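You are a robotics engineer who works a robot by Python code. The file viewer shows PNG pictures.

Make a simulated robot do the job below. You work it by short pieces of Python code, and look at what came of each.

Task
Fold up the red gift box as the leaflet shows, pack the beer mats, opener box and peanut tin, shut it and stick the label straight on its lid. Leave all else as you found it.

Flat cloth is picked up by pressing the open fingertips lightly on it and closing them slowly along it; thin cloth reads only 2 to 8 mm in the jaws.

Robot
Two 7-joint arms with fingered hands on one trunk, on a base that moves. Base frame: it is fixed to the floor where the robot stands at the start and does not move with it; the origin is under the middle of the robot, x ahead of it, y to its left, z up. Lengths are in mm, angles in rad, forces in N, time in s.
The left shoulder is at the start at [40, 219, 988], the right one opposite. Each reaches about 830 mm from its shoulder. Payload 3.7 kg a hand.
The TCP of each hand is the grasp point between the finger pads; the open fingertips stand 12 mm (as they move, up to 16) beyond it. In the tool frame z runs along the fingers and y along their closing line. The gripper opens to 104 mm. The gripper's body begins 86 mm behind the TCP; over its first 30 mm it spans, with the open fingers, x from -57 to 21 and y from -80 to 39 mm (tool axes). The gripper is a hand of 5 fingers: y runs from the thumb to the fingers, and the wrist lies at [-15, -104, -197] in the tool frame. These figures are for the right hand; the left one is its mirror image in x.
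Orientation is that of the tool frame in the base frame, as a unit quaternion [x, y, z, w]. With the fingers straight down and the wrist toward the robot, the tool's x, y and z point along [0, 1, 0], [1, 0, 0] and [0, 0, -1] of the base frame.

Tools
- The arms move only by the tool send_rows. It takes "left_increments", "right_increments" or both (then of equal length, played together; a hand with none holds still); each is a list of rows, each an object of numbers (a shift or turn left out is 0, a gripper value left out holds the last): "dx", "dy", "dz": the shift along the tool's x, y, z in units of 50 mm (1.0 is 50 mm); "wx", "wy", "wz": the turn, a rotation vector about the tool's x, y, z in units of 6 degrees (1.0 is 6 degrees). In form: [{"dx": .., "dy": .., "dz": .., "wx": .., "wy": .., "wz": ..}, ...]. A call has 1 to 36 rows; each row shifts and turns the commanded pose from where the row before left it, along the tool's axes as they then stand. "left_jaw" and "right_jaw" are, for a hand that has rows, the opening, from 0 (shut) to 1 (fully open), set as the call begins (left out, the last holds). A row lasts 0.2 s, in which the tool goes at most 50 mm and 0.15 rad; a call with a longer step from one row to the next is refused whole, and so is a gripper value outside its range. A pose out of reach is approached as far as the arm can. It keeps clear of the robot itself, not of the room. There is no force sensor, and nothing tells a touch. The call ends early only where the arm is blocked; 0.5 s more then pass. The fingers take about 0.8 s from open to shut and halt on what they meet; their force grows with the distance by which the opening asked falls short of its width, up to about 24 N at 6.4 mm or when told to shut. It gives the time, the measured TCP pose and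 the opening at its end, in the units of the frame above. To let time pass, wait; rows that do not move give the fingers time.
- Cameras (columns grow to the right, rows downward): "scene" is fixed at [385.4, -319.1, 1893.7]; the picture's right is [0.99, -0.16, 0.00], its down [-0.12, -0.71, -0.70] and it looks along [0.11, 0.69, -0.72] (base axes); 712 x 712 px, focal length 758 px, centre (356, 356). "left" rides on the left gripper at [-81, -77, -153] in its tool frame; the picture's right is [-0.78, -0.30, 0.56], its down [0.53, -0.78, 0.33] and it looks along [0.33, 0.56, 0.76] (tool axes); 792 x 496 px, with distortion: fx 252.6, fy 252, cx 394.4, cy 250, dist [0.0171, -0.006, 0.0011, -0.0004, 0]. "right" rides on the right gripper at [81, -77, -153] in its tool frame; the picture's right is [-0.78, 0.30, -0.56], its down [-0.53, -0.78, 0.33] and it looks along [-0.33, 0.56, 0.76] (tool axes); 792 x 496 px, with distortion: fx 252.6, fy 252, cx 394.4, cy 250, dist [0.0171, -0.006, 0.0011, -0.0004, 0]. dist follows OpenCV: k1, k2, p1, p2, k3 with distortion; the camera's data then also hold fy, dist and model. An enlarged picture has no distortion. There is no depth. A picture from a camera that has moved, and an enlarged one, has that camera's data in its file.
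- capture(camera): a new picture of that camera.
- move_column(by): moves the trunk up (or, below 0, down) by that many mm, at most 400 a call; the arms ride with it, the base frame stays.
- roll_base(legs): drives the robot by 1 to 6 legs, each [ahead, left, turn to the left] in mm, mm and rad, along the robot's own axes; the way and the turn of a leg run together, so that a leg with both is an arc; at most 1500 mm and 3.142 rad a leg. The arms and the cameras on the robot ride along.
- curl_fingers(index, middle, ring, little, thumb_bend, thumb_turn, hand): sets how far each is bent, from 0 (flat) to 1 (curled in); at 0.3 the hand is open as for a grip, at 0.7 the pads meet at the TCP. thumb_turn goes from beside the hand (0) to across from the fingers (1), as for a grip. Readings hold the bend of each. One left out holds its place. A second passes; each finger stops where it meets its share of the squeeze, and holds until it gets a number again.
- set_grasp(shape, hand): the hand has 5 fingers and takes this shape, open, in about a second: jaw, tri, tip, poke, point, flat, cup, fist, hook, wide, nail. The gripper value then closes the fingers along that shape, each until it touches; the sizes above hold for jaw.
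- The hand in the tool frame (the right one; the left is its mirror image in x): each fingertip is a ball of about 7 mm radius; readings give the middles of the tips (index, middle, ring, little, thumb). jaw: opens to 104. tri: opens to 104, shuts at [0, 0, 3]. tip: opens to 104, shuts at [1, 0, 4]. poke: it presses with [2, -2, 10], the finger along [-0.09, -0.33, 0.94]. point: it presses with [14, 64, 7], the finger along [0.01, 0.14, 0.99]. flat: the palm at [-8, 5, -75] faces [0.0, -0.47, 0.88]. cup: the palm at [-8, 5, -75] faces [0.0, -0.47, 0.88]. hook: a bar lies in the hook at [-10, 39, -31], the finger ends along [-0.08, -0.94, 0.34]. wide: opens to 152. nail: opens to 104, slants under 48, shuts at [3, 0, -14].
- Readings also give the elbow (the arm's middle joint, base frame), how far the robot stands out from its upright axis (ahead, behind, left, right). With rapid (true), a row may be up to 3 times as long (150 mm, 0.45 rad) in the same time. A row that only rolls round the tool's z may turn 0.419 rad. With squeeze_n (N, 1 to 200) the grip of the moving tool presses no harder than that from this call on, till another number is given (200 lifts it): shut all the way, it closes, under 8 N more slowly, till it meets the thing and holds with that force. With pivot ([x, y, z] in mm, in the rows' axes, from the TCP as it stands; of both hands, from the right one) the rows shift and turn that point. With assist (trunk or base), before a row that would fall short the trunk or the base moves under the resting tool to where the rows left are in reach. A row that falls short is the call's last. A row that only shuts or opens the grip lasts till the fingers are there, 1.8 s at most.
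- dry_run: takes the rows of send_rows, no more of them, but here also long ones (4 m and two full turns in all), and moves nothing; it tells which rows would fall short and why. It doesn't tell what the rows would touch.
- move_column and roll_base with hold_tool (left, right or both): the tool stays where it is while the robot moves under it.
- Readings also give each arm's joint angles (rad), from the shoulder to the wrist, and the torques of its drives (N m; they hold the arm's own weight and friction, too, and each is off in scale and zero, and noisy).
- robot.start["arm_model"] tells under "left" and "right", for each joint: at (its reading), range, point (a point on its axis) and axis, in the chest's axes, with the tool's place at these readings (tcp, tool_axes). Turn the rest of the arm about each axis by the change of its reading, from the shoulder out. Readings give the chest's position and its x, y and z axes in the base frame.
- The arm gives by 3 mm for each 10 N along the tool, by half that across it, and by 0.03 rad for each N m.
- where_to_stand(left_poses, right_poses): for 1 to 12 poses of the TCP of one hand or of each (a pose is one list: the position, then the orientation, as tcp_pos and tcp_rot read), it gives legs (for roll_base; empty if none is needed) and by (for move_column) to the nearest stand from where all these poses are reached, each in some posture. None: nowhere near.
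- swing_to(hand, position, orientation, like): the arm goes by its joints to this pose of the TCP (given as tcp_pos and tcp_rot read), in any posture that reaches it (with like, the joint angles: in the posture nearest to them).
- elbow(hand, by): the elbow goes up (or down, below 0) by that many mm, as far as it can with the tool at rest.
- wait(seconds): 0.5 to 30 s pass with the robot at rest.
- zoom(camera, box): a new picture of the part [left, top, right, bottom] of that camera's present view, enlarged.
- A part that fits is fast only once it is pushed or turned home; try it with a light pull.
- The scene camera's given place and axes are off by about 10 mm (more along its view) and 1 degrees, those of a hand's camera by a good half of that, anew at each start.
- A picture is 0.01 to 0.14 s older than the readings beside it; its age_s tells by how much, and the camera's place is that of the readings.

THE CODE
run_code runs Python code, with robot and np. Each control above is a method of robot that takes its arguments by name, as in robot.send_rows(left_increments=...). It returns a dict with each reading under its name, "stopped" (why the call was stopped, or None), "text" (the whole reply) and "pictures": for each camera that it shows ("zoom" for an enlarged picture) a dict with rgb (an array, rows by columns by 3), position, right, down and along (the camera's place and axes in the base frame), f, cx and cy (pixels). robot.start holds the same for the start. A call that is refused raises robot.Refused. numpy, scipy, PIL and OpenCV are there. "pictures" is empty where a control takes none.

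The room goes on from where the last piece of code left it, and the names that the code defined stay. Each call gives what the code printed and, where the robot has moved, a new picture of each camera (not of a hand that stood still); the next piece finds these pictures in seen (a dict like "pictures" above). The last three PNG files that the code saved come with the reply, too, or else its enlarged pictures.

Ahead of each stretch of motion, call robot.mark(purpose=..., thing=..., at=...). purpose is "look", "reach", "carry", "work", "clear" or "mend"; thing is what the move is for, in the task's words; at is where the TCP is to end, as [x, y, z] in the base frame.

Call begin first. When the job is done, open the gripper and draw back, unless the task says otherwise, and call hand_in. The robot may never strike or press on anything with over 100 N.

Request:
begin()

```text
The code runs in /workdir/runs/start0.
time: 0.0
left_tcp_pos: [155.0, 568.3, 950.1]
left_tcp_rot: [0.707, 0.707, -0.002, 0.0]
left_width: 103.6
left_shape: jaw
left_bend: [0.3, 0.3, 0.3, 0.3, 0.3, 0.97]
left_fingertips: [[-5.8, 57.7, 2.7], [11.6, 58.4, 3.3], [28.2, 60.3, -0.4], [42.3, 56.7, -19.4], [0.4, -59.2, 1.5]]
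left_joint angles: [1.637, 2.311, -1.021, 1.861, 1.96, -1.555, -0.347]
left_joint torques: [-4.14, -1.0, 6.75, -0.52, 0.38, 0.82, 0.11]
left_elbow: [-159.1, 468.6, 984.3]
right_tcp_pos: [481.2, 50.9, 1011.6]
right_tcp_rot: [0.708, 0.706, -0.001, 0.001]
right_width: 103.7
right_shape: jaw
right_bend: [0.3, 0.3, 0.3, 0.3, 0.3, 0.97]
right_fingertips: [[5.4, 58.4, 2.5], [-11.1, 59.2, 4.2], [-27.3, 59.2, 0.2], [-43.3, 57.2, -18.8], [0.4, -58.9, 2.1]]
right_joint angles: [1.955, 0.129, -1.319, 1.492, -1.852, 1.758, -1.836]
right_joint torques: [16.03, 2.03, 6.08, -0.9, -0.64, -0.22, -0.2]
right_elbow: [330.8, -241.2, 1109.0]
trunk travel left (down, up): [-225.0, 246.0]
robot x, y, heading: [2.3, -1.8, 0.001]
stands out: [558.0, 429.0, 632.0, 303.0]
chest position: [-0.7, 2.5, 987.7]
chest axes: [[1.0, 0.0, 0.0005], [0.0, 1.0, -0.0024], [-0.0005, 0.0024, 1.0]]
at 0 s; pictures: scene, right, left
```

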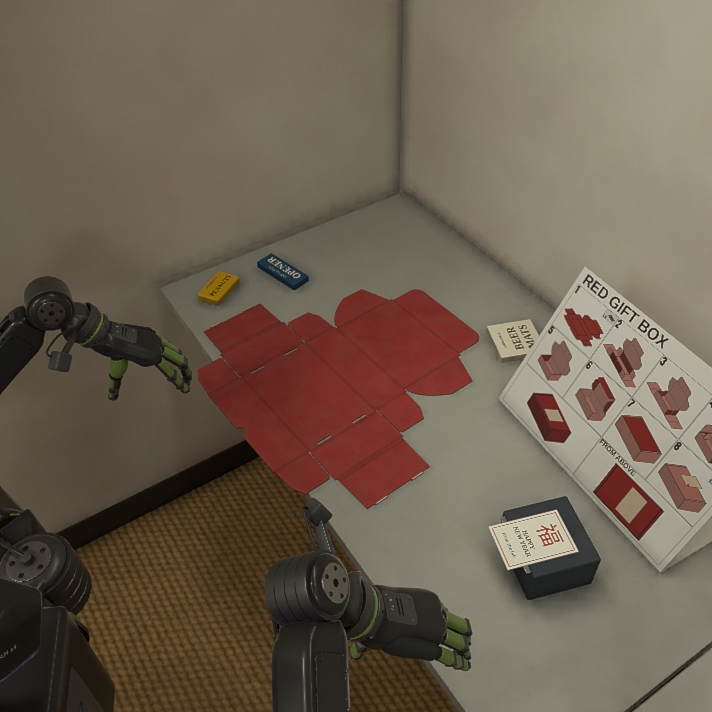

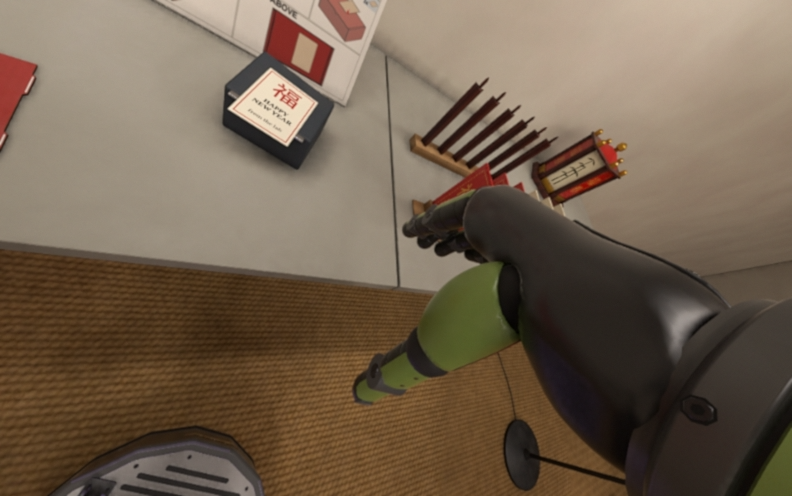

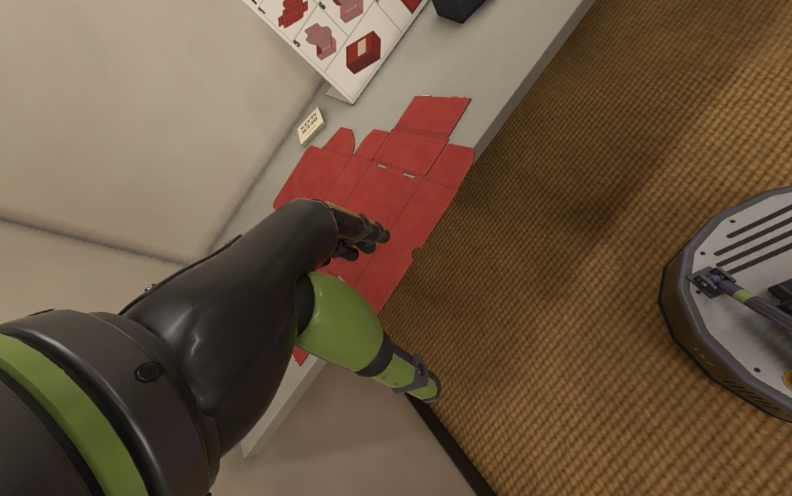

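```python
from PIL import Image
import json
print(robot.start.keys())
def save(p,name): Image.fromarray(p['rgb']).save(name)
r=robot.zoom(camera='scene',box=[490,255,712,477]); save(r['pictures']['zoom'],'z1.png')
print({k:v for k,v in r['pictures']['zoom'].items() if k!='rgb'}, r['pictures']['zoom']['rgb'].shape)
r=robot.zoom(camera='scene',box=[500,370,712,582]); save(r['pictures']['zoom'],'z2.png')
r=robot.zoom(camera='scene',box=[180,230,500,550]); save(r['pictures']['zoom'],'z3.png')
print(json.dumps(robot.start['arm_model']))
for c,p in robot.start['pictures'].items(): print(c,{k:v for k,v in p.items() if k!='rgb'})
```

```text
dict_keys(['stopped', 'text', 'time', 'left_tcp_pos', 'left_tcp_rot', 'left_width', 'left_shape', 'left_bend', 'left_fingertips', 'left_joint angles', 'left_joint torques', 'left_elbow', 'right_tcp_pos', 'right_tcp_rot', 'right_width', 'right_shape', 'right_bend', 'right_fingertips', 'right_joint angles', 'right_joint torques', 'right_elbow', 'trunk travel left (down, up)', 'robot x, y, heading', 'stands out', 'chest position', 'chest axes', 'pictures', 'arm_model'])
{'position': array([ 385.4, -319.1, 1893.7]), 'right': array([ 0.987 , -0.1608,  0.    ]), 'down': array([-0.1152, -0.7074, -0.6974]), 'along': array([ 0.1121,  0.6883, -0.7167]), 'f': 2431.5, 'cx': -429.8, 'cy': 323.9, 'age_s': 0.053} (712, 712, 3)
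{"left": {"at": [1.63764, 2.31047, -1.02032, 1.85982, 1.95966, -1.55491, -0.34784], "range": [[-1.15192, 2.96706], [-0.40143, 2.56563], [-2.56563, 2.56563], [0.03491, 2.51327], [-2.86234, 2.86234], [-2.00713, 2.00713], [-3.00197, 3.00197]], "point": [[40.6, 148.3, 0.9], [40.6, 216.8, 1.1], [-23.4, 287.1, -3.0], [-160.9, 462.6, -1.2], [-99.2, 511.8, 53.1], [52.3, 579.2, 163.3], [85.3, 579.4, 119.4]], "axis": [[0.0, -1.0, -0.0024], [-0.0662, -0.0024, 0.9978], [0.6726, -0.7388, 0.0429], [0.442, 0.3546, -0.8239], [-0.7606, -0.3388, -0.5538], [0.2724, -0.9408, 0.2015], [-0.6014, -0.003, 0.799]], "slides": [false, false, false, false, false, false, false], "tcp": [156.6, 565.0, -34.0], "tool_axes": [[-0.0001, 1.0, 0.0037], [1.0, 0.0001, -0.0006], [-0.0006, 0.0037, -1.0]]}, "right": {"at": [1.95425, 0.12863, -1.31912, 1.49261, -1.85179, 1.75824, -1.83661], "range": [[-1.15192, 2.96706], [-0.40143, 2.56563], [-2.56563, 2.56563], [0.03491, 2.51327], [-2.86234, 2.86234], [-2.00713, 2.00713], [-3.00197, 3.00197]], "point": [[40.6, -153.0, 0.2], [40.6, -221.5, 0.0], [128.1, -233.8, 35.3], [332.8, -243.3, 123.1], [359.9, -158.6, 158.9], [378.6, 29.9, 220.1], [411.7, 30.1, 176.2]], "axis": [[0.0, -1.0, -0.0024], [0.3736, 0.0022, -0.9276], [0.9199, -0.1292, 0.3702], [-0.3915, -0.249, 0.8858], [0.094, 0.9468, 0.3077], [-0.7709, 0.2648, -0.5793], [0.6014, 0.0032, -0.7989]], "slides": [false, false, false, false, false, false, false], "tcp": [483.0, 45.7, 22.9], "tool_axes": [[-0.0002, 1.0, 0.0038], [1.0, 0.0002, -0.0005], [-0.0005, 0.0038, -1.0]]}}
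scene {'position': array([ 385.4, -319.1, 1893.7]), 'right': array([ 0.987 , -0.1608,  0.    ]), 'down': array([-0.1152, -0.7074, -0.6974]), 'along': array([ 0.1121,  0.6883, -0.7167]), 'f': 758.1, 'cx': 356.0, 'cy': 356.0, 'age_s': 0.053}
right {'position': array([ 405.5,  130.9, 1163.4]), 'right': array([ 0.2958, -0.7766,  0.5563]), 'down': array([-0.7777, -0.5339, -0.3318]), 'along': array([ 0.5546, -0.3344, -0.7619]), 'f': 252.6, 'cx': 394.4, 'cy': 250.0, 'fy': 252.0, 'dist': array([ 0.0171, -0.006 ,  0.0011, -0.0004,  0.    ]), 'model': 'radial', 'age_s': 0.024}
left {'position': array([  77.4,  490. , 1103.6]), 'right': array([-0.2949, -0.7752, -0.5588]), 'down': array([-0.776 ,  0.5355, -0.3333]), 'along': array([ 0.5576,  0.3353, -0.7595]), 'f': 252.6, 'cx': 394.4, 'cy': 250.0, 'fy': 252.0, 'dist': array([ 0.0171, -0.006 ,  0.0011, -0.0004,  0.    ]), 'model': 'radial', 'age_s': 0.037}
at 0 s; pictures: z1.png, z2.png, z3.png
```

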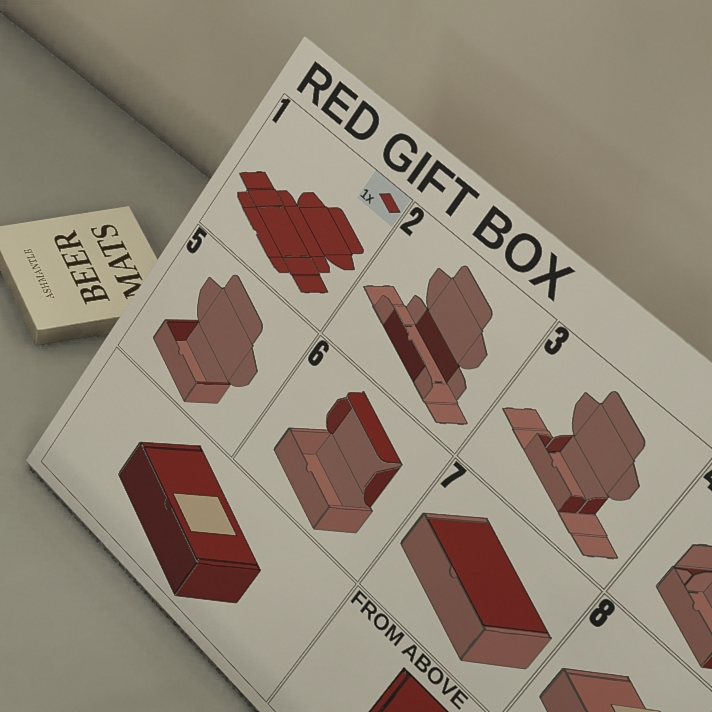

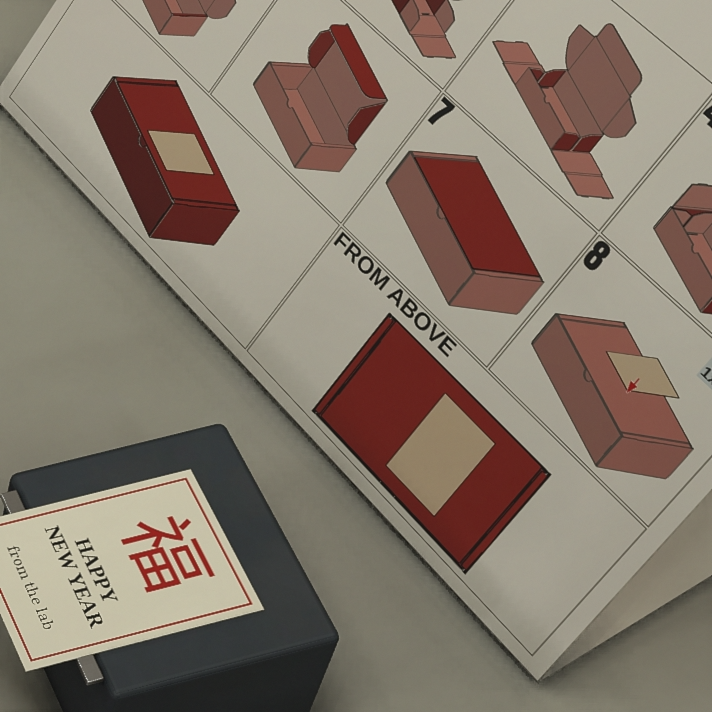

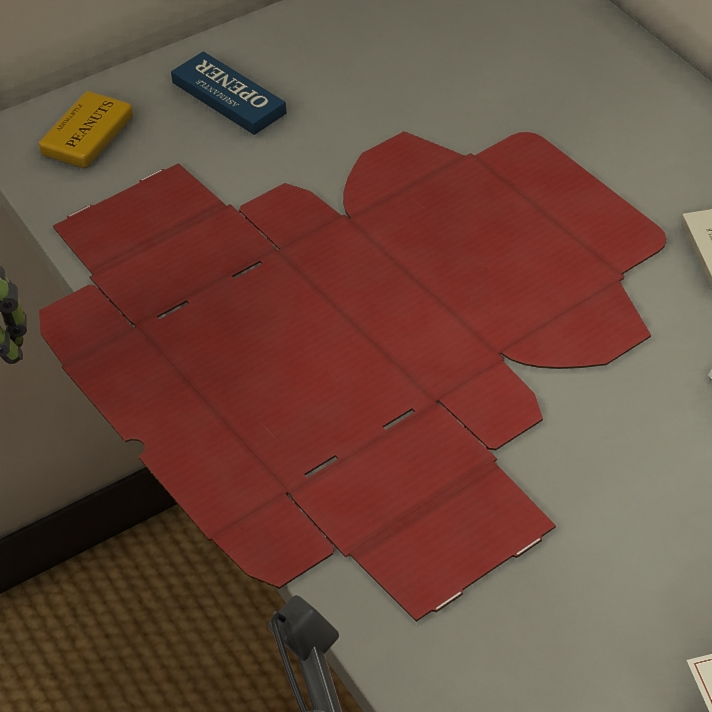

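```python
r=robot.zoom(camera='scene',box=[590,320,712,442]); save(r['pictures']['zoom'],'z1.png')
r=robot.zoom(camera='scene',box=[520,340,640,460]); save(r['pictures']['zoom'],'z2.png')
r=robot.zoom(camera='scene',box=[585,420,712,547]); save(r['pictures']['zoom'],'z3.png')
```

```text
at 0 s; pictures: z1.png, z2.png, z3.png
```

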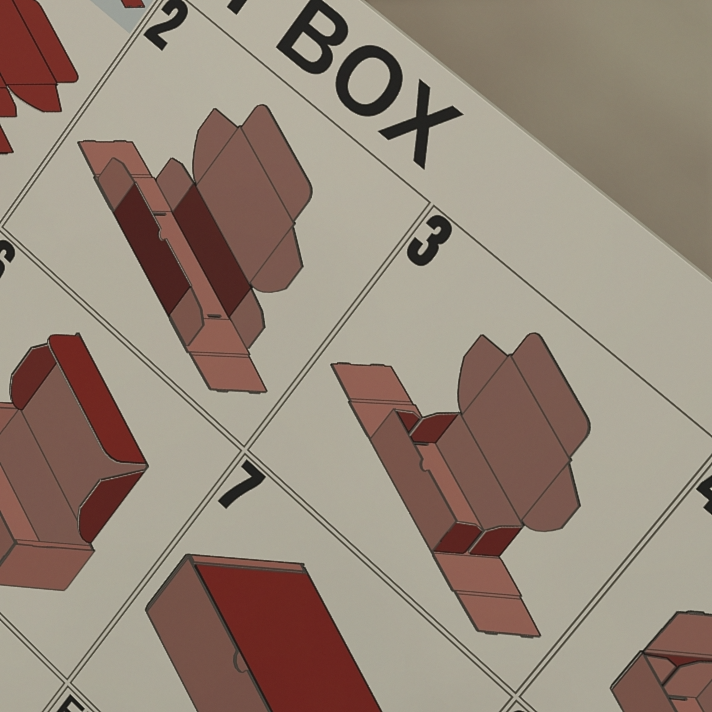

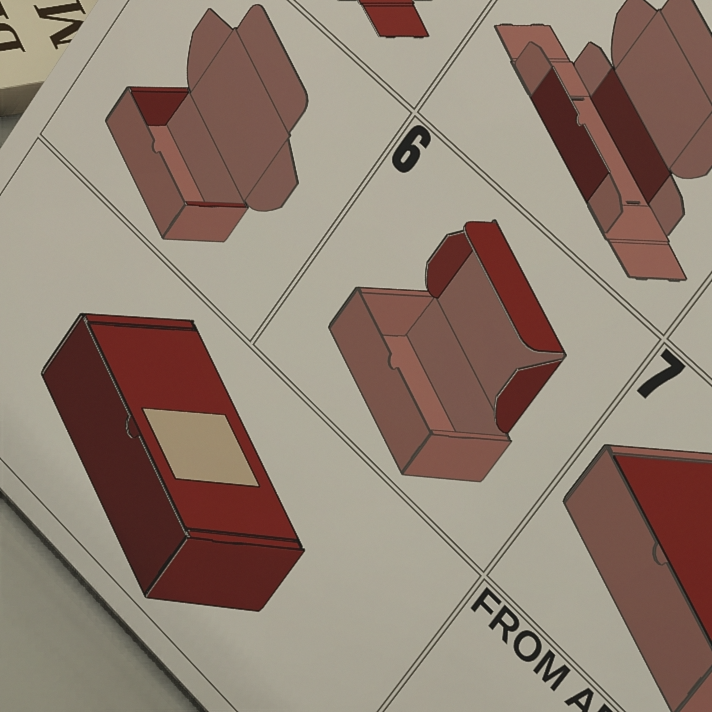

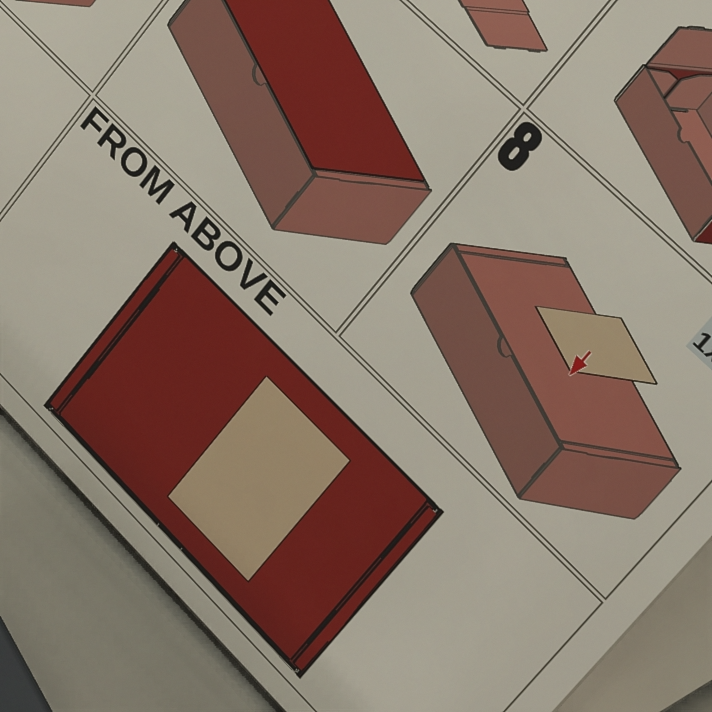

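```python
r=robot.zoom(camera='left',box=[240,0,440,125]); save(r['pictures']['zoom'],'z1.png')
r=robot.zoom(camera='right',box=[180,0,420,170]); save(r['pictures']['zoom'],'z2.png')
r=robot.zoom(camera='left',box=[260,80,500,320]); save(r['pictures']['zoom'],'z3.png')
```

```text
at 0 s; pictures: z1.png, z2.png, z3.png
```

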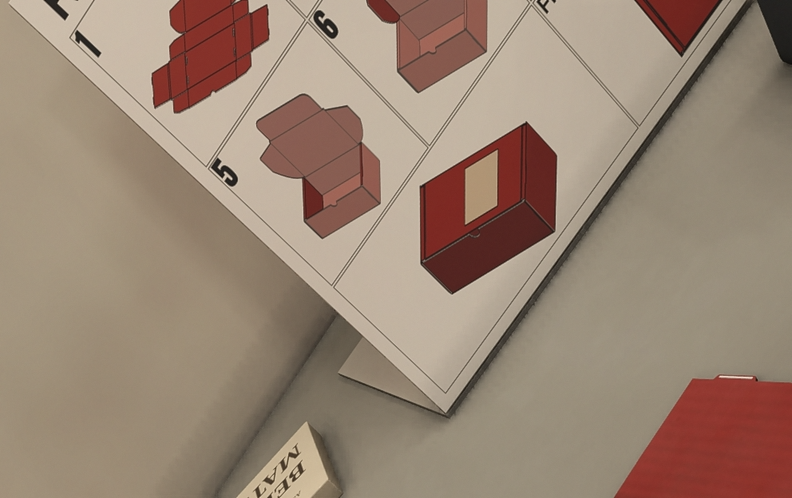

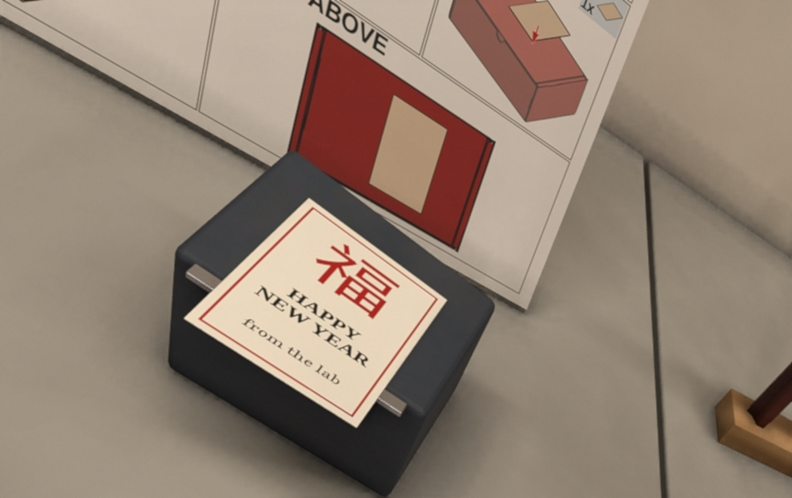

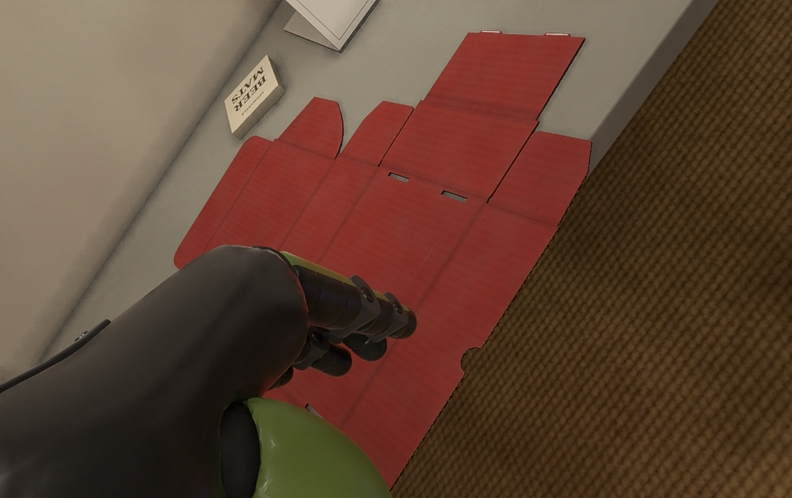

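```python
import cv2
from scipy.spatial.transform import Rotation as Rot
np.set_printoptions(precision=1,suppress=True,linewidth=150)
def ray(p,u,v):
    if 'dist' in p and p.get('dist') is not None and np.any(p['dist']):
        K=np.array([[p['f'],0,p['cx']],[0,p.get('fy',p['f']),p['cy']],[0,0,1]])
        x,y=cv2.undistortPoints(np.array([[[u,v]]],float),K,np.array(p['dist'],float))[0,0]
    else:
        x=(u-p['cx'])/p['f']; y=(v-p['cy'])/p.get('fy',p['f'])
    d=np.array(p['along'])+x*np.array(p['right'])+y*np.array(p['down'])
    return np.array(p['position'],float), d/np.linalg.norm(d)
def onz(p,u,v,z):
    o,d=ray(p,u,v); return o+d*(z-o[2])/d[2]
def proj(p,X):
    X=np.atleast_2d(np.array(X,float))-p['position']
    c=np.stack([X@p['right'],X@p['down'],X@p['along']],1)
    x=c[:,0]/c[:,2]; y=c[:,1]/c[:,2]
    if 'dist' in p and p.get('dist') is not None:
        k1,k2,p1,p2,k3=p['dist']; r2=x*x+y*y; f=1+k1*r2+k2*r2*r2+k3*r2**3
        x,y=x*f+2*p1*x*y+p2*(r2+2*x*x), y*f+p1*(r2+2*y*y)+2*p2*x*y
    return np.stack([x*p['f']+p['cx'],y*p.get('fy',p['f'])+p['cy']],1)
def tri(obs):
    A=np.zeros((3,3));b=np.zeros(3);rs=[]
    for p,u,v in obs:
        o,d=ray(p,u,v);M=np.eye(3)-np.outer(d,d);A+=M;b+=M@o;rs.append((o,M))
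    X=np.linalg.solve(A,b); return X,[float(np.linalg.norm(M@(X-o))) for o,M in rs]
def Z(cam,box,name=None):
    p=robot.zoom(camera=cam,box=[int(b) for b in box])['pictures']['zoom']
    if name: save(p,name)
    return p
S1=Z('scene',[180,230,500,550]); L1=Z('left',[260,80,500,320])
print({k:v for k,v in L1.items() if k!='rgb'})
pairs={'rightflap far':((555,526),(468,33)),'rightflap near':((416,620),(585,38)),
'slot far':((399,418),(399,177)),'slot near':((321,465),(454,196)),'notch':((137,443),(466,356)),
'lid ear tip':((651,336),(315,97)),'front ear':((279,587),(591,141)),'base near':((288,493),(487,202)),'base far':((438,402),(380,166))}
for k,(a,b) in pairs.items():
    print(k,tri([(S1,*a),(L1,*b)]))
```

```text
{'position': array([  77.4,  490. , 1103.6]), 'right': array([-0.3, -0.8, -0.6]), 'down': array([-0.8,  0.5, -0.3]), 'along': array([ 0.6,  0.3, -0.8]), 'f': 525.0, 'cx': 425.4, 'cy': 352.5, 'age_s': 0.037}
rightflap far (array([646.7, 462.3, 765.8]), [3.537632621891326, 3.5376326218912486])
rightflap near (array([517.5, 390.6, 765. ]), [6.170709434350393, 6.170709434350637])
slot far (array([541.2, 600.6, 760.2]), [2.658118355381246, 2.6581183553809975])
slot near (array([466.9, 559.8, 759.3]), [3.9662775694551073, 3.966277569455067])
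notch (array([313.6, 616.3, 749.9]), [4.204878672089875, 4.204878672089941])
lid ear tip (array([782.4, 658.1, 764.5]), [0.1263890975417636, 0.12638909754172045])
front ear (array([415.5, 440.4, 761.6]), [6.3000010616235125, 6.300001061623519])
base near (array([435.6, 536.4, 757.3]), [4.227023023570414, 4.227023023570549])
base far (array([578.4, 614.9, 759.2]), [1.7429452344973124, 1.7429452344973626])
at 0 s; pictures: 011_zoom.png, 012_zoom.png
```

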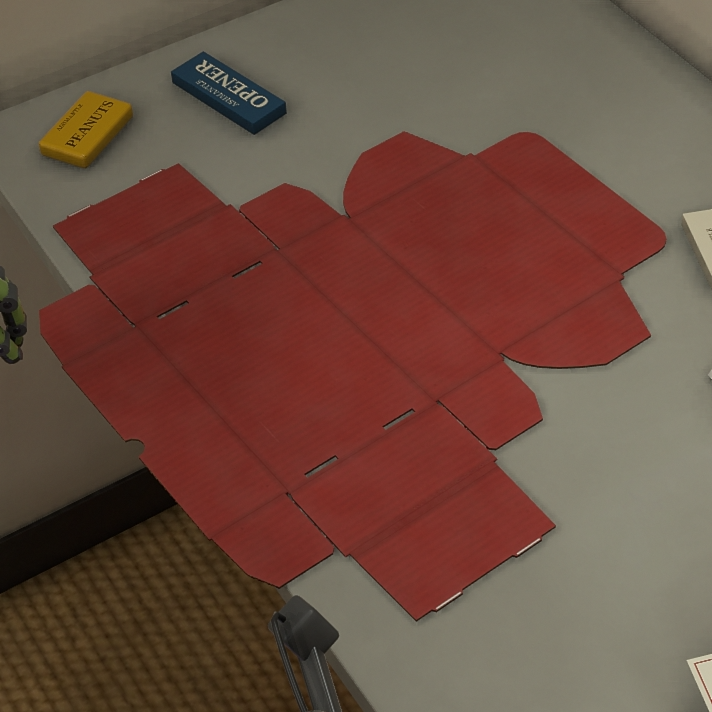

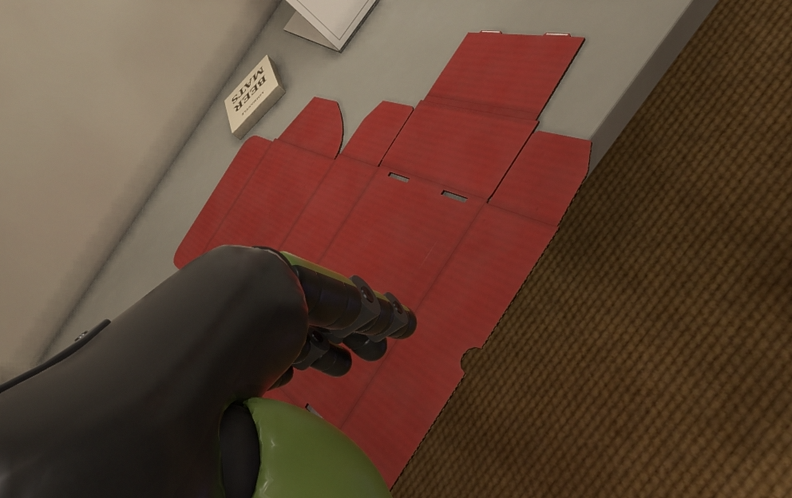

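```python
from PIL import ImageDraw
def rect(ps,z,o,ex,ey,xr,yr,s=1.0,grid=50,name=None):
    # image: up = ex (ahead), left = ey
    xs=np.arange(xr[1],xr[0],-1/s); ys=np.arange(yr[1],yr[0],-1/s)
    XX,YY=np.meshgrid(xs,ys,indexing='ij')
    P=np.array([o[0],o[1],z])+XX[...,None]*np.array([ex[0],ex[1],0])+YY[...,None]*np.array([ey[0],ey[1],0])
    out=np.zeros(P.shape,np.uint8)
    for p in ps:
        uv=proj(p,P.reshape(-1,3)).reshape(P.shape[0],P.shape[1],2).astype(np.float32)
        h,w=p['rgb'].shape[:2]
        front=((P-p['position'])@p['along'])>0
        m=(uv[...,0]>=0)&(uv[...,0]<w-1)&(uv[...,1]>=0)&(uv[...,1]<h-1)&front
        im=cv2.remap(np.ascontiguousarray(p['rgb']),uv[...,0],uv[...,1],cv2.INTER_LINEAR)
        out[m]=im[m]
    I=Image.fromarray(out); d=ImageDraw.Draw(I)
    if grid:
        for x in range(int(np.ceil(xr[0]/grid))*grid,int(xr[1]),grid):
            r=(xr[1]-x)*s; d.line([(0,r),(8,r)],fill=(255,255,0)); d.text((10,r-5),str(x),fill=(255,255,0))
            for y in range(int(np.ceil(yr[0]/grid))*grid,int(yr[1]),grid):
                c=(yr[1]-y)*s; d.line([(c-2,r),(c+2,r)],fill=(0,255,255)); d.line([(c,r-2),(c,r+2)],fill=(0,255,255))
        for y in range(int(np.ceil(yr[0]/grid))*grid,int(yr[1]),grid):
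            c=(yr[1]-y)*s; d.line([(c,0),(c,8)],fill=(255,255,0)); d.text((c-8,10),str(y),fill=(255,255,0))
    if name: I.save(name)
    return out
S0=robot.capture(camera='scene')['pictures']['scene']
tiles=[S0]+[Z('scene',[x,y,x+180,y+180]) for x in (160,330) for y in (220,380)]
rect(tiles,758,(0,0),(1,0),(0,1),(100,1150),(-100,1300),s=0.8,grid=100,name='z1.png');
for k,uv in {'a':(288,493),'b':(438,402),'c':(281,250),'d':(136,324),'lidR':(622,277),'lidL':(474,154)}.items(): print(k,onz(S1,*uv,758))
```

```text
a [437.6 540.5 758. ]
b [579.3 618.  758. ]
c [465.2 828.6 758. ]
d [322.9 754.2 758. ]
lidR [777.8 741.1 758. ]
lidL [674.2 934.6 758. ]
at 0 s; pictures: z1.png
```

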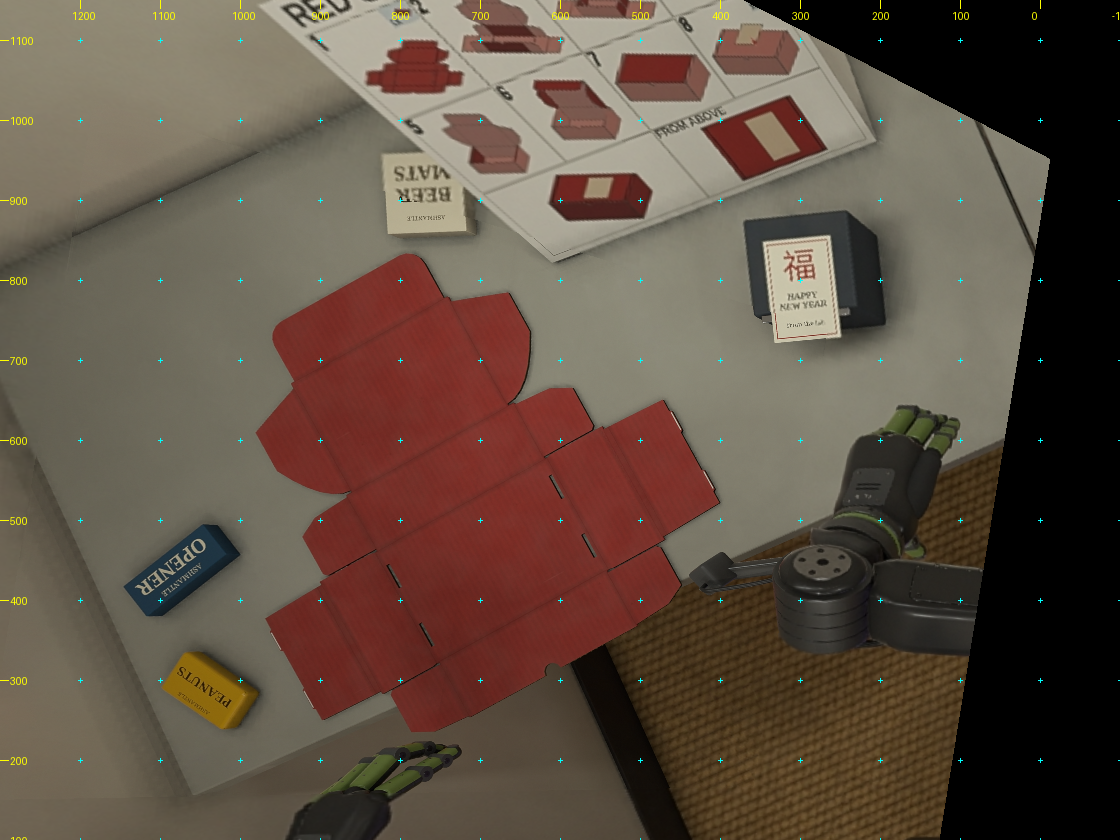

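```python
a=np.array([437.6,540.5]);b=np.array([579.3,618.]);c=np.array([465.2,828.6]);d=np.array([322.9,754.2])
O=(a+b+c+d)/4; th=np.mean([np.arctan2(*(b-a)[::-1]),np.arctan2(*(c-d)[::-1]),np.arctan2(*(d-a)[::-1])-np.pi/2,np.arctan2(*(c-b)[::-1])-np.pi/2])
print(O,np.degrees(th))
ex=np.array([np.cos(th),np.sin(th)]);ey=np.array([-ex[1],ex[0]])
rect(tiles,758,O,ex,ey,(-200,420),(-320,320),s=2.0,grid=50,name='z1.png');
Z('scene',[300,420,380,500],'z2.png');Z('scene',[360,440,440,520],'z3.png');
```

```text
[451.2 685.3] 28.237511952575876
at 0 s; pictures: z1.png, z2.png, z3.png
```

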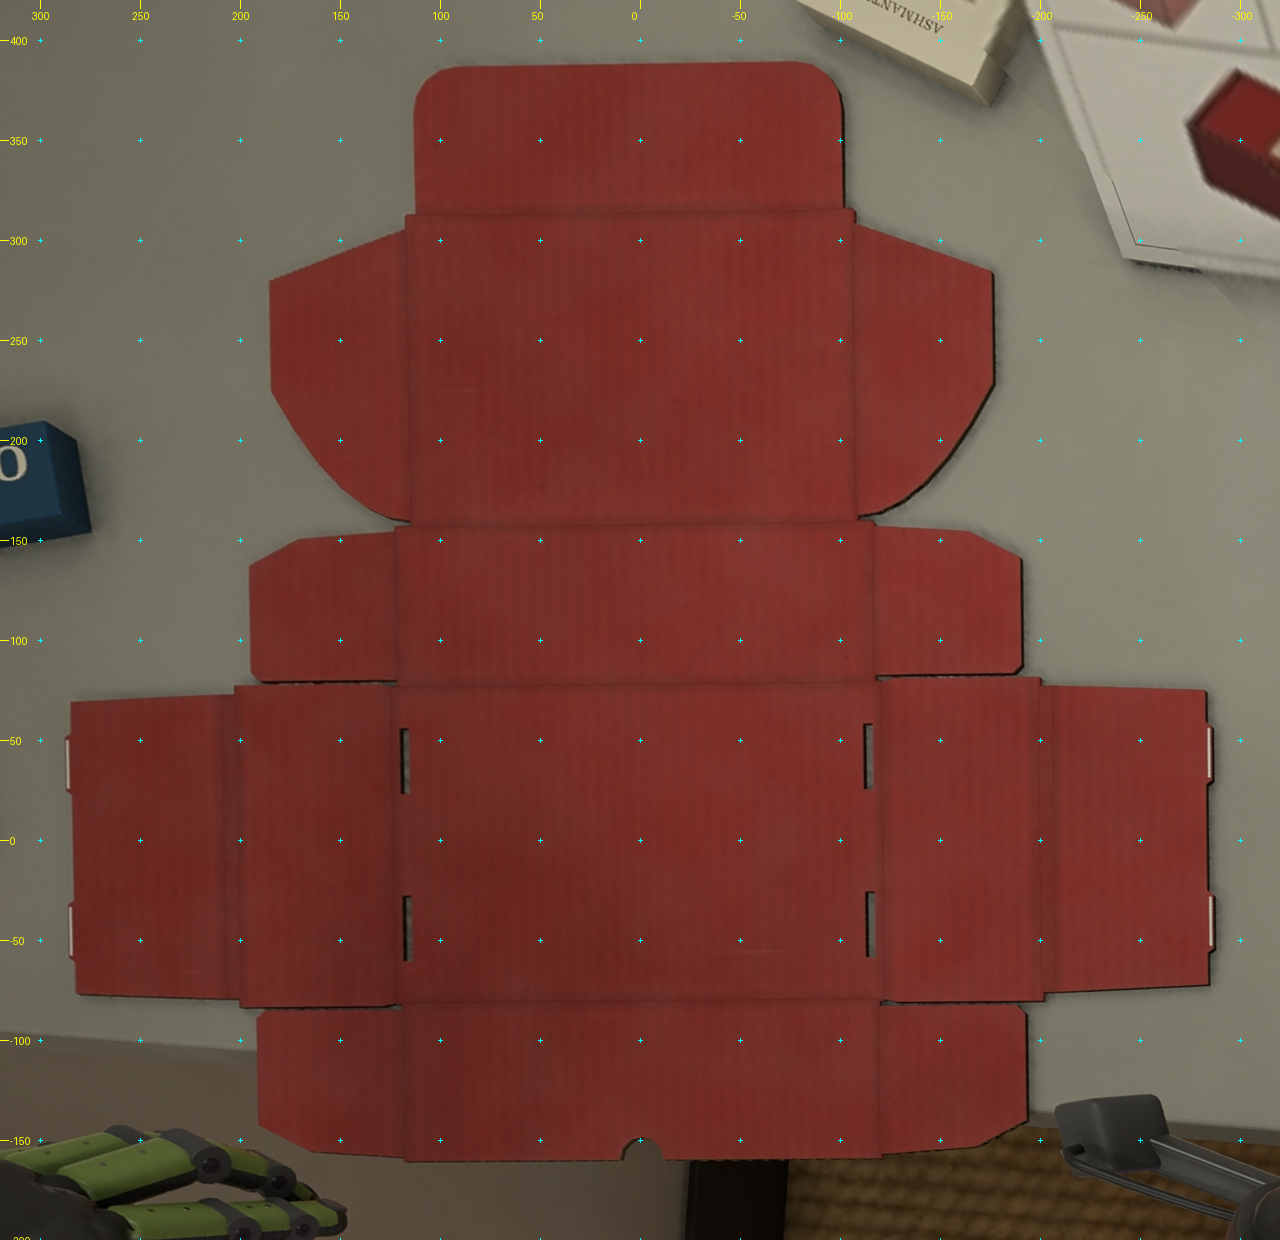

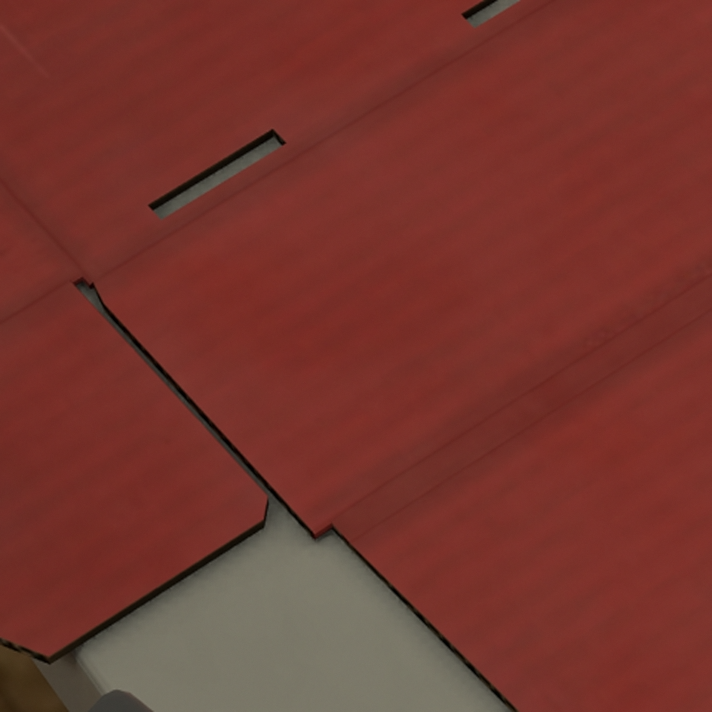

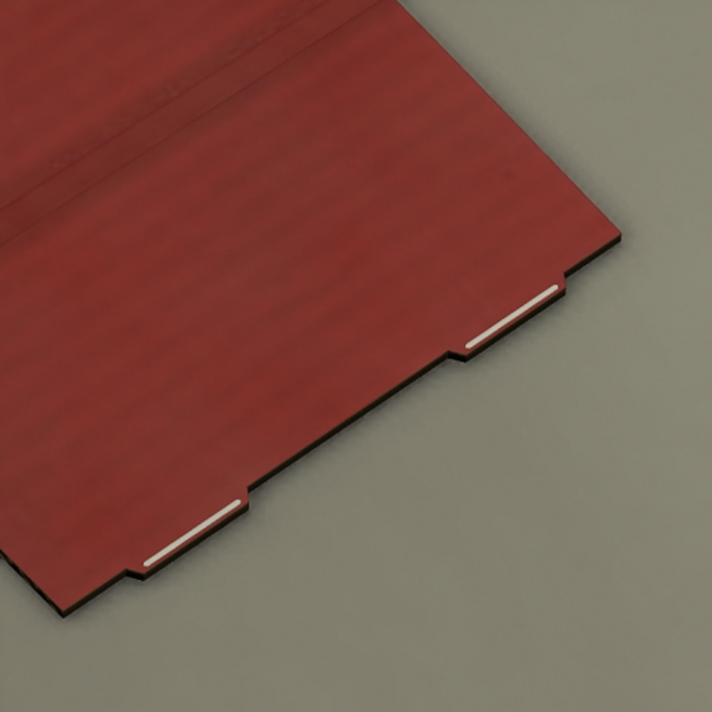

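```python
Z('scene',[80,290,200,410],'z1.png');Z('left',[330,300,470,420],'z2.png');Z('right',[380,170,520,280],'z3.png');
```

```text
at 0 s; pictures: z1.png, z2.png, z3.png
```

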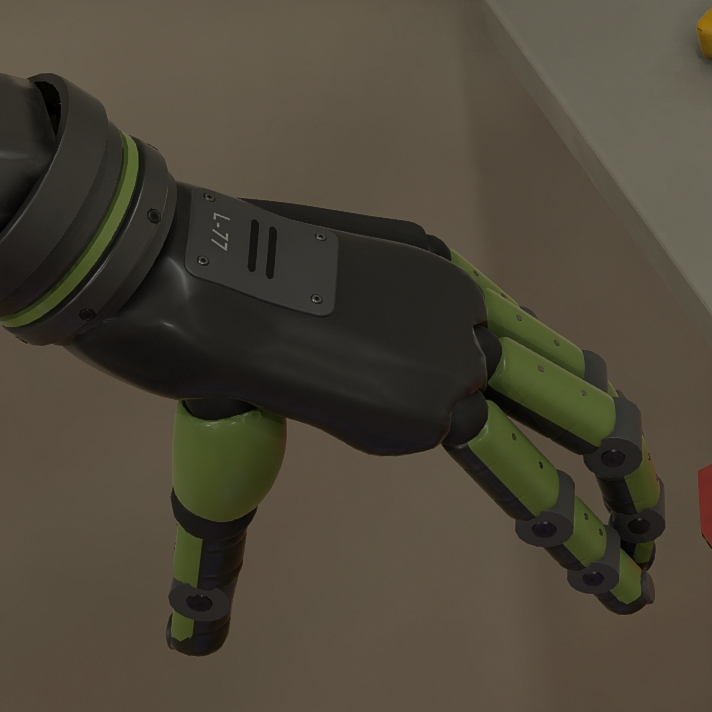

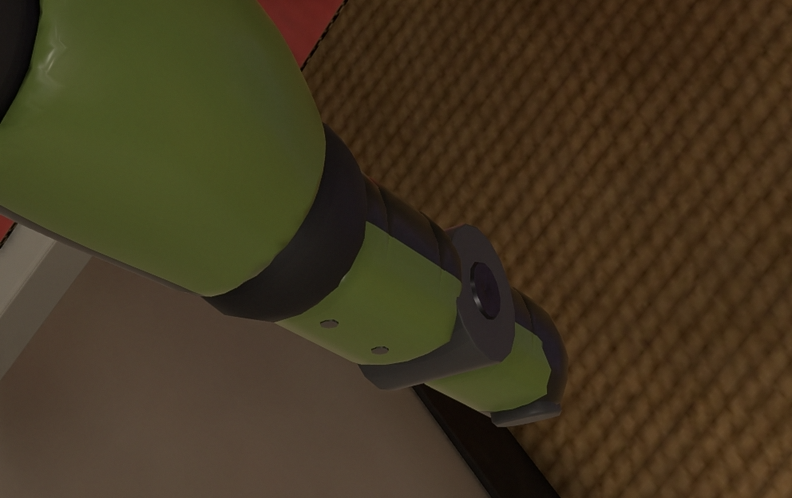

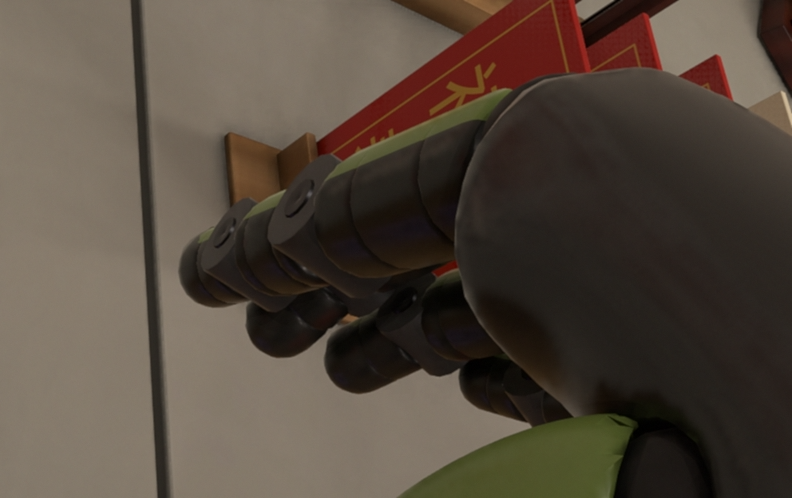

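```python
from scipy.optimize import least_squares
AM=robot.start['arm_model']
def rv(a,t):
    a=np.array(a,float);a/=np.linalg.norm(a);K=np.array([[0,-a[2],a[1]],[a[2],0,-a[0]],[-a[1],a[0],0]])
    return np.eye(3)+np.sin(t)*K+(1-np.cos(t))*K@K
def fk(h,q):
    m=AM[h];R=np.eye(3);t=np.zeros(3);pts=[]
    for i in range(7):
        p=np.array(m['point'][i]);pts.append(R@p+t)
        Ri=rv(m['axis'][i],q[i]-m['at'][i]);t=R@(p-Ri@p)+t;R=R@Ri
    return R@np.array(m['tcp'])+t,R@np.array(m['tool_axes']).T,np.array(pts)
LIM=np.array(AM['left']['range'])
def ik(h,p,R,q0,wq=1e-2,elb=None):
    q0=np.clip(np.array(q0,float),LIM[:,0]+.031,LIM[:,1]-.031)
    def f(q):
        pp,RR,pts=fk(h,q)
        r=np.r_[(pp-p),200*Rot.from_matrix(RR@R.T).as_rotvec(),wq*100*(q-q0)]
        if elb is not None: r=np.r_[r,0.01*(pts[3]-elb)]
        return r
    s=least_squares(f,q0,bounds=(LIM[:,0]+.03,LIM[:,1]-.03))
    return s.x,np.linalg.norm(s.fun[:6]),fk(h,s.x)[2]
R0=np.array([[0,1,0],[1,0,0],[0,0,-1.]]).T
def ori(yaw=0,pitch=0,roll=0):
    # yaw: hand points ahead at 0, left at +90; pitch: fingers tilt forward/up; roll: about the horizontal pointing direction (+: right-handed)
    return Rot.from_euler('z',yaw,degrees=True).as_matrix()@Rot.from_euler('x',roll,degrees=True).as_matrix()@Rot.from_euler('y',-pitch,degrees=True).as_matrix()@R0
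for h in('left','right'):
    print(h); 
    with np.printoptions(precision=1): print(fk(h,np.zeros(7))[2]); 
    with np.printoptions(precision=2): print(fk(h,np.zeros(7))[1])
def allik(h,p,R,n=25,seed=0):
    rng=np.random.default_rng(seed);out=[]
    for i in range(n):
        q,e,pts=ik(h,np.array(p,float),R,rng.uniform(LIM[:,0],LIM[:,1]),wq=1e-4)
        if e<1: out.append((np.min(np.minimum(q-LIM[:,0],LIM[:,1]-q)),q,pts[3]))
    return sorted(out,key=lambda x:-x[0])
for h,p,R in [('left',[560,50,-200],ori(-60,10)),('right',[420,-50,-240],ori(0,45)),('right',[560,-120,-200],ori(90,0))]:
    print(h,p)
    for m,q,e in allik(h,p,R)[:12]: print('  ',round(m,2),np.round(q,2).tolist(),e)
```

```text
left
[[  40.6  148.3    0.9]
 [  40.6  216.8    1.1]
 [  40.6  217.   -94.1]
 [  60.4  217.6 -316.2]
 [  40.3  217.9 -409.8]
 [  40.1  218.3 -608.9]
 [  40.   218.5 -663.8]]
[[-0.   0.8 -0.6]
 [ 1.   0.   0. ]
 [ 0.  -0.6 -0.8]]
right
[[  40.6 -153.     0.2]
 [  40.6 -221.5    0. ]
 [  40.6 -221.3  -95.1]
 [  60.5 -220.8 -317.2]
 [  40.4 -220.6 -410.9]
 [  40.4 -220.1 -610. ]
 [  40.3 -220.  -664.9]]
[[-0.   0.8 -0.6]
 [ 1.   0.   0. ]
 [ 0.  -0.6 -0.8]]
left [560, 50, -200]
   0.93 [1.14, 0.55, -0.99, 1.54, 1.37, -1.08, -0.25] [ 298.7  369.3 -104.5]
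   0.63 [0.91, 0.34, -0.56, 1.54, 1.09, -1.38, -0.36] [ 290.1  312.2 -171.2]
   0.56 [0.88, 0.28, -0.47, 1.54, 1.03, -1.44, -0.4] [ 288.1  295.9 -182. ]
   0.53 [0.86, 0.24, -0.42, 1.54, 0.99, -1.48, -0.42] [ 286.9  286.  -187.5]
   0.34 [0.79, 0.03, -0.17, 1.54, -2.38, 1.66, 2.57] [ 280.4  224.  -207.4]
   0.05 [2.09, 0.38, -2.51, 1.54, 0.05, 0.29, 1.94] [307.7 324.5 135.5]
   0.03 [2.1, 0.37, -2.54, 1.54, 0.13, 0.29, 1.87] [307.5 320.3 139.1]
right [420, -50, -240]
   0.22 [0.36, 0.43, -1.19, 2.3, -0.84, -1.48, 1.14] [ 151.2 -334.9 -275.5]
   0.22 [0.32, 0.41, -1.15, 2.3, 2.29, 1.45, -2.03] [ 141.8 -330.9 -280.7]
   0.22 [-0.33, -0.18, -0.56, 2.3, 2.28, 0.71, -2.71] [ -43.6 -154.4 -299. ]
   0.21 [0.84, 0.49, -1.65, 2.3, -0.65, -1.8, 1.48] [ 254.5 -353.9 -194.2]
   0.17 [0.91, 0.49, -1.72, 2.3, -0.61, -1.84, 1.54] [ 268.2 -351.9 -179.4]
   0.13 [0.98, 0.48, -1.78, 2.3, 2.57, 1.87, -1.54] [ 279.4 -349.3 -166.2]
   0.03 [-0.44, -0.37, -0.47, 2.3, -0.71, -0.54, 0.14] [ -68.4  -97.3 -271.4]
   0.03 [1.2, 0.41, -1.99, 2.3, -0.42, -1.98, 1.8] [ 314.7 -331.8 -117. ]
   0.03 [-0.44, -0.37, -0.47, 2.3, -0.71, -0.54, 0.14] [ -68.4  -97.3 -271.4]
right [560, -120, -200]
   0.81 [1.66, 0.55, -1.75, 1.15, -0.87, 1.15, 2.01] [ 321.  -369.6   21.3]
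   0.34 [1.14, 0.37, -0.67, 1.15, 1.42, -1.67, -0.99] [ 320.6 -323.8 -110.1]
   0.24 [1.09, 0.29, -0.5, 1.15, -1.87, 1.77, 2.13] [ 320.6 -302.9 -126.4]
   0.22 [1.08, 0.27, -0.46, 1.15, 1.23, -1.79, -1.02] [ 320.6 -297.4 -129.7]
   0.13 [1.97, 0.38, -2.44, 1.15, -0.17, 0.98, 1.66] [ 321.6 -328.3  103. ]
   0.05 [1.03, 0.11, -0.16, 1.15, 0.93, -1.96, -1.11] [ 320.8 -251.5 -146.9]
   0.03 [2.01, -0.33, 2.54, 1.15, 1.36, 1.43, 0.98] [ 322.8 -130.2  114.2]
   0.03 [1.97, -0.37, 2.44, 1.15, 1.45, 1.49, 0.97] [ 322.8 -118.7  103.9]
   0.03 [2.01, 0.34, -2.54, 1.15, -0.05, 0.97, 1.59] [ 321.8 -317.1  113.2]
   0.03 [2.01, -0.33, 2.54, 1.15, -1.78, -1.43, -2.16] [ 322.8 -130.2  114.1]
   0.03 [2.01, -0.33, 2.54, 1.15, 1.36, 1.43, 0.98] [ 322.8 -130.2  114.2]
   0.03 [1.97, -0.37, 2.43, 1.15, -1.69, -1.49, -2.17] [ 322.9 -118.7  103.8]
at 0 s; pictures: none, as the robot has not moved
```

```python
ZT=758.
def B2W(p):
    p=np.array(p,float); return np.array([*(O+p[0]*ex+p[1]*ey),ZT+p[2]])
def W2B(p):
    d=np.array(p[:2])-O; return np.array([d@ex,d@ey,p[2]-ZT])
for n,uv,z in [('skirt bottom',(110,533),0),('skirt bottom',(250,462),0),('table FL',(161,289),758),('table BL',(400,193),758),('edge',(470,712),758),('edge',(370,578),758)]:
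    print(n,W2B(onz(S0,*uv,z)))
Lp=robot.capture(camera='left')['pictures']['left']; Rp=robot.capture(camera='right')['pictures']['right']
for uv in [(410,400),(500,494)]: print('skirt L',W2B(onz(Lp,*uv,0)))
print('lamp foot',onz(Rp,521,455,0))
print('base rim',[onz(Lp,*uv,250)[:2] for uv in [(660,290),(700,220),(700,380),(790,190)]])
for h,p,R,q0 in [('left',[560,170,-250],ori(-70,0),[1.1,.55,-1,1.5,1.4,-1.1,-.25]),('right',[290,-80,-280],ori(20,15),[.36,.43,-1.19,2.3,-.84,-1.48,1.14]),('right',[310,-80,-350],ori(20,15),[.36,.43,-1.19,2.3,-.84,-1.48,1.14]),('right',[330,-110,-350],ori(40,15),[.36,.43,-1.19,2.3,-.84,-1.48,1.14])]:
    print(h,p)
    for m,q,e in [s for s in allik(h,p,R,n=30) if s[1][5]<0][:6]: print('  ',round(m,2),np.round(q,2).tolist(),e)
```

```text
skirt bottom [-393.1  477.  -758. ]
skirt bottom [  54.   446.2 -758. ]
table FL [-84.4 464.2   0. ]
table BL [597.5 429.4   0. ]
edge [-164.6 -641.9    0. ]
edge [-149.3 -390.6    0. ]
skirt L [ -24.1  555.  -758. ]
skirt L [-438.3  517.5 -758. ]
lamp foot [  524.1 -1643.8     0. ]
base rim [array([157. , 252.3]), array([260. ,  86.3]), array([-23.8, 319. ]), array([233.2, -62. ])]
left [560, 170, -250]
   0.73 [1.12, 0.67, -0.97, 1.34, 1.57, -1.27, -0.73] [ 278.6  400.5 -102.1]
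   0.53 [0.95, 0.54, -0.62, 1.34, 1.33, -1.47, -0.75] [ 277.3  369.  -146.6]
   0.47 [0.92, 0.49, -0.53, 1.34, 1.26, -1.53, -0.77] [ 277.5  356.8 -158. ]
   0.32 [0.85, 0.35, -0.3, 1.34, 1.06, -1.68, -0.83] [ 279.   320.5 -181.8]
   0.29 [0.84, 0.31, -0.24, 1.34, 1.01, -1.72, -0.85] [ 279.7  310.2 -186.4]
   0.08 [1.93, -0.33, 2.43, 1.34, -1.53, -1.3, -2.17] [330.9 127.4  94.8]
right [290, -80, -280]
right [310, -80, -350]
   0.05 [1.4, 0.53, -2.41, 2.47, -0.16, -1.53, 2.03] [ 314.3 -370.7  -61.9]
   0.05 [1.35, 0.57, -2.35, 2.47, -0.17, -1.52, 1.97] [ 305.1 -381.8  -72.9]
   0.05 [0.31, 0.79, -1.25, 2.47, -0.26, -1.31, 1.1] [ 118.3 -431.9 -225.1]
   0.05 [-0.05, 0.63, -0.87, 2.47, -0.25, -1.23, 0.76] [  40.4 -396.  -265.6]
   0.05 [-0.39, 0.25, -0.49, 2.47, -0.16, -1.12, 0.21] [ -60.1 -289.7 -293.6]
   0.05 [-0.57, -0.22, -0.25, 2.47, -0.01, -1.07, -0.4] [-108.9 -146.8 -270.3]
right [330, -110, -350]
   0.12 [0.97, 1.09, -1.79, 2.39, -0.07, -0.76, 1.23] [ 172.6 -493.9  -96.7]
   0.12 [0.5, 1.08, -1.26, 2.39, 0.1, -0.77, 0.89] [ 124.8 -492.3 -143.5]
   0.12 [-0.07, 0.82, -0.58, 2.39, 0.38, -0.88, 0.3] [  40.9 -445.9 -225. ]
   0.12 [-0.33, 0.03, -0.02, 2.39, 0.54, -1.3, -0.59] [ -44.6 -230.7 -306. ]
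   0.12 [-0.33, 0.1, -0.06, 2.39, 0.55, -1.26, -0.52] [ -43.3 -251.8 -305. ]
   0.12 [-0.21, 0.63, -0.38, 2.39, 0.47, -0.98, 0.04] [   5.  -401.2 -259.6]
at 0 s; pictures: none, as the robot has not moved
```

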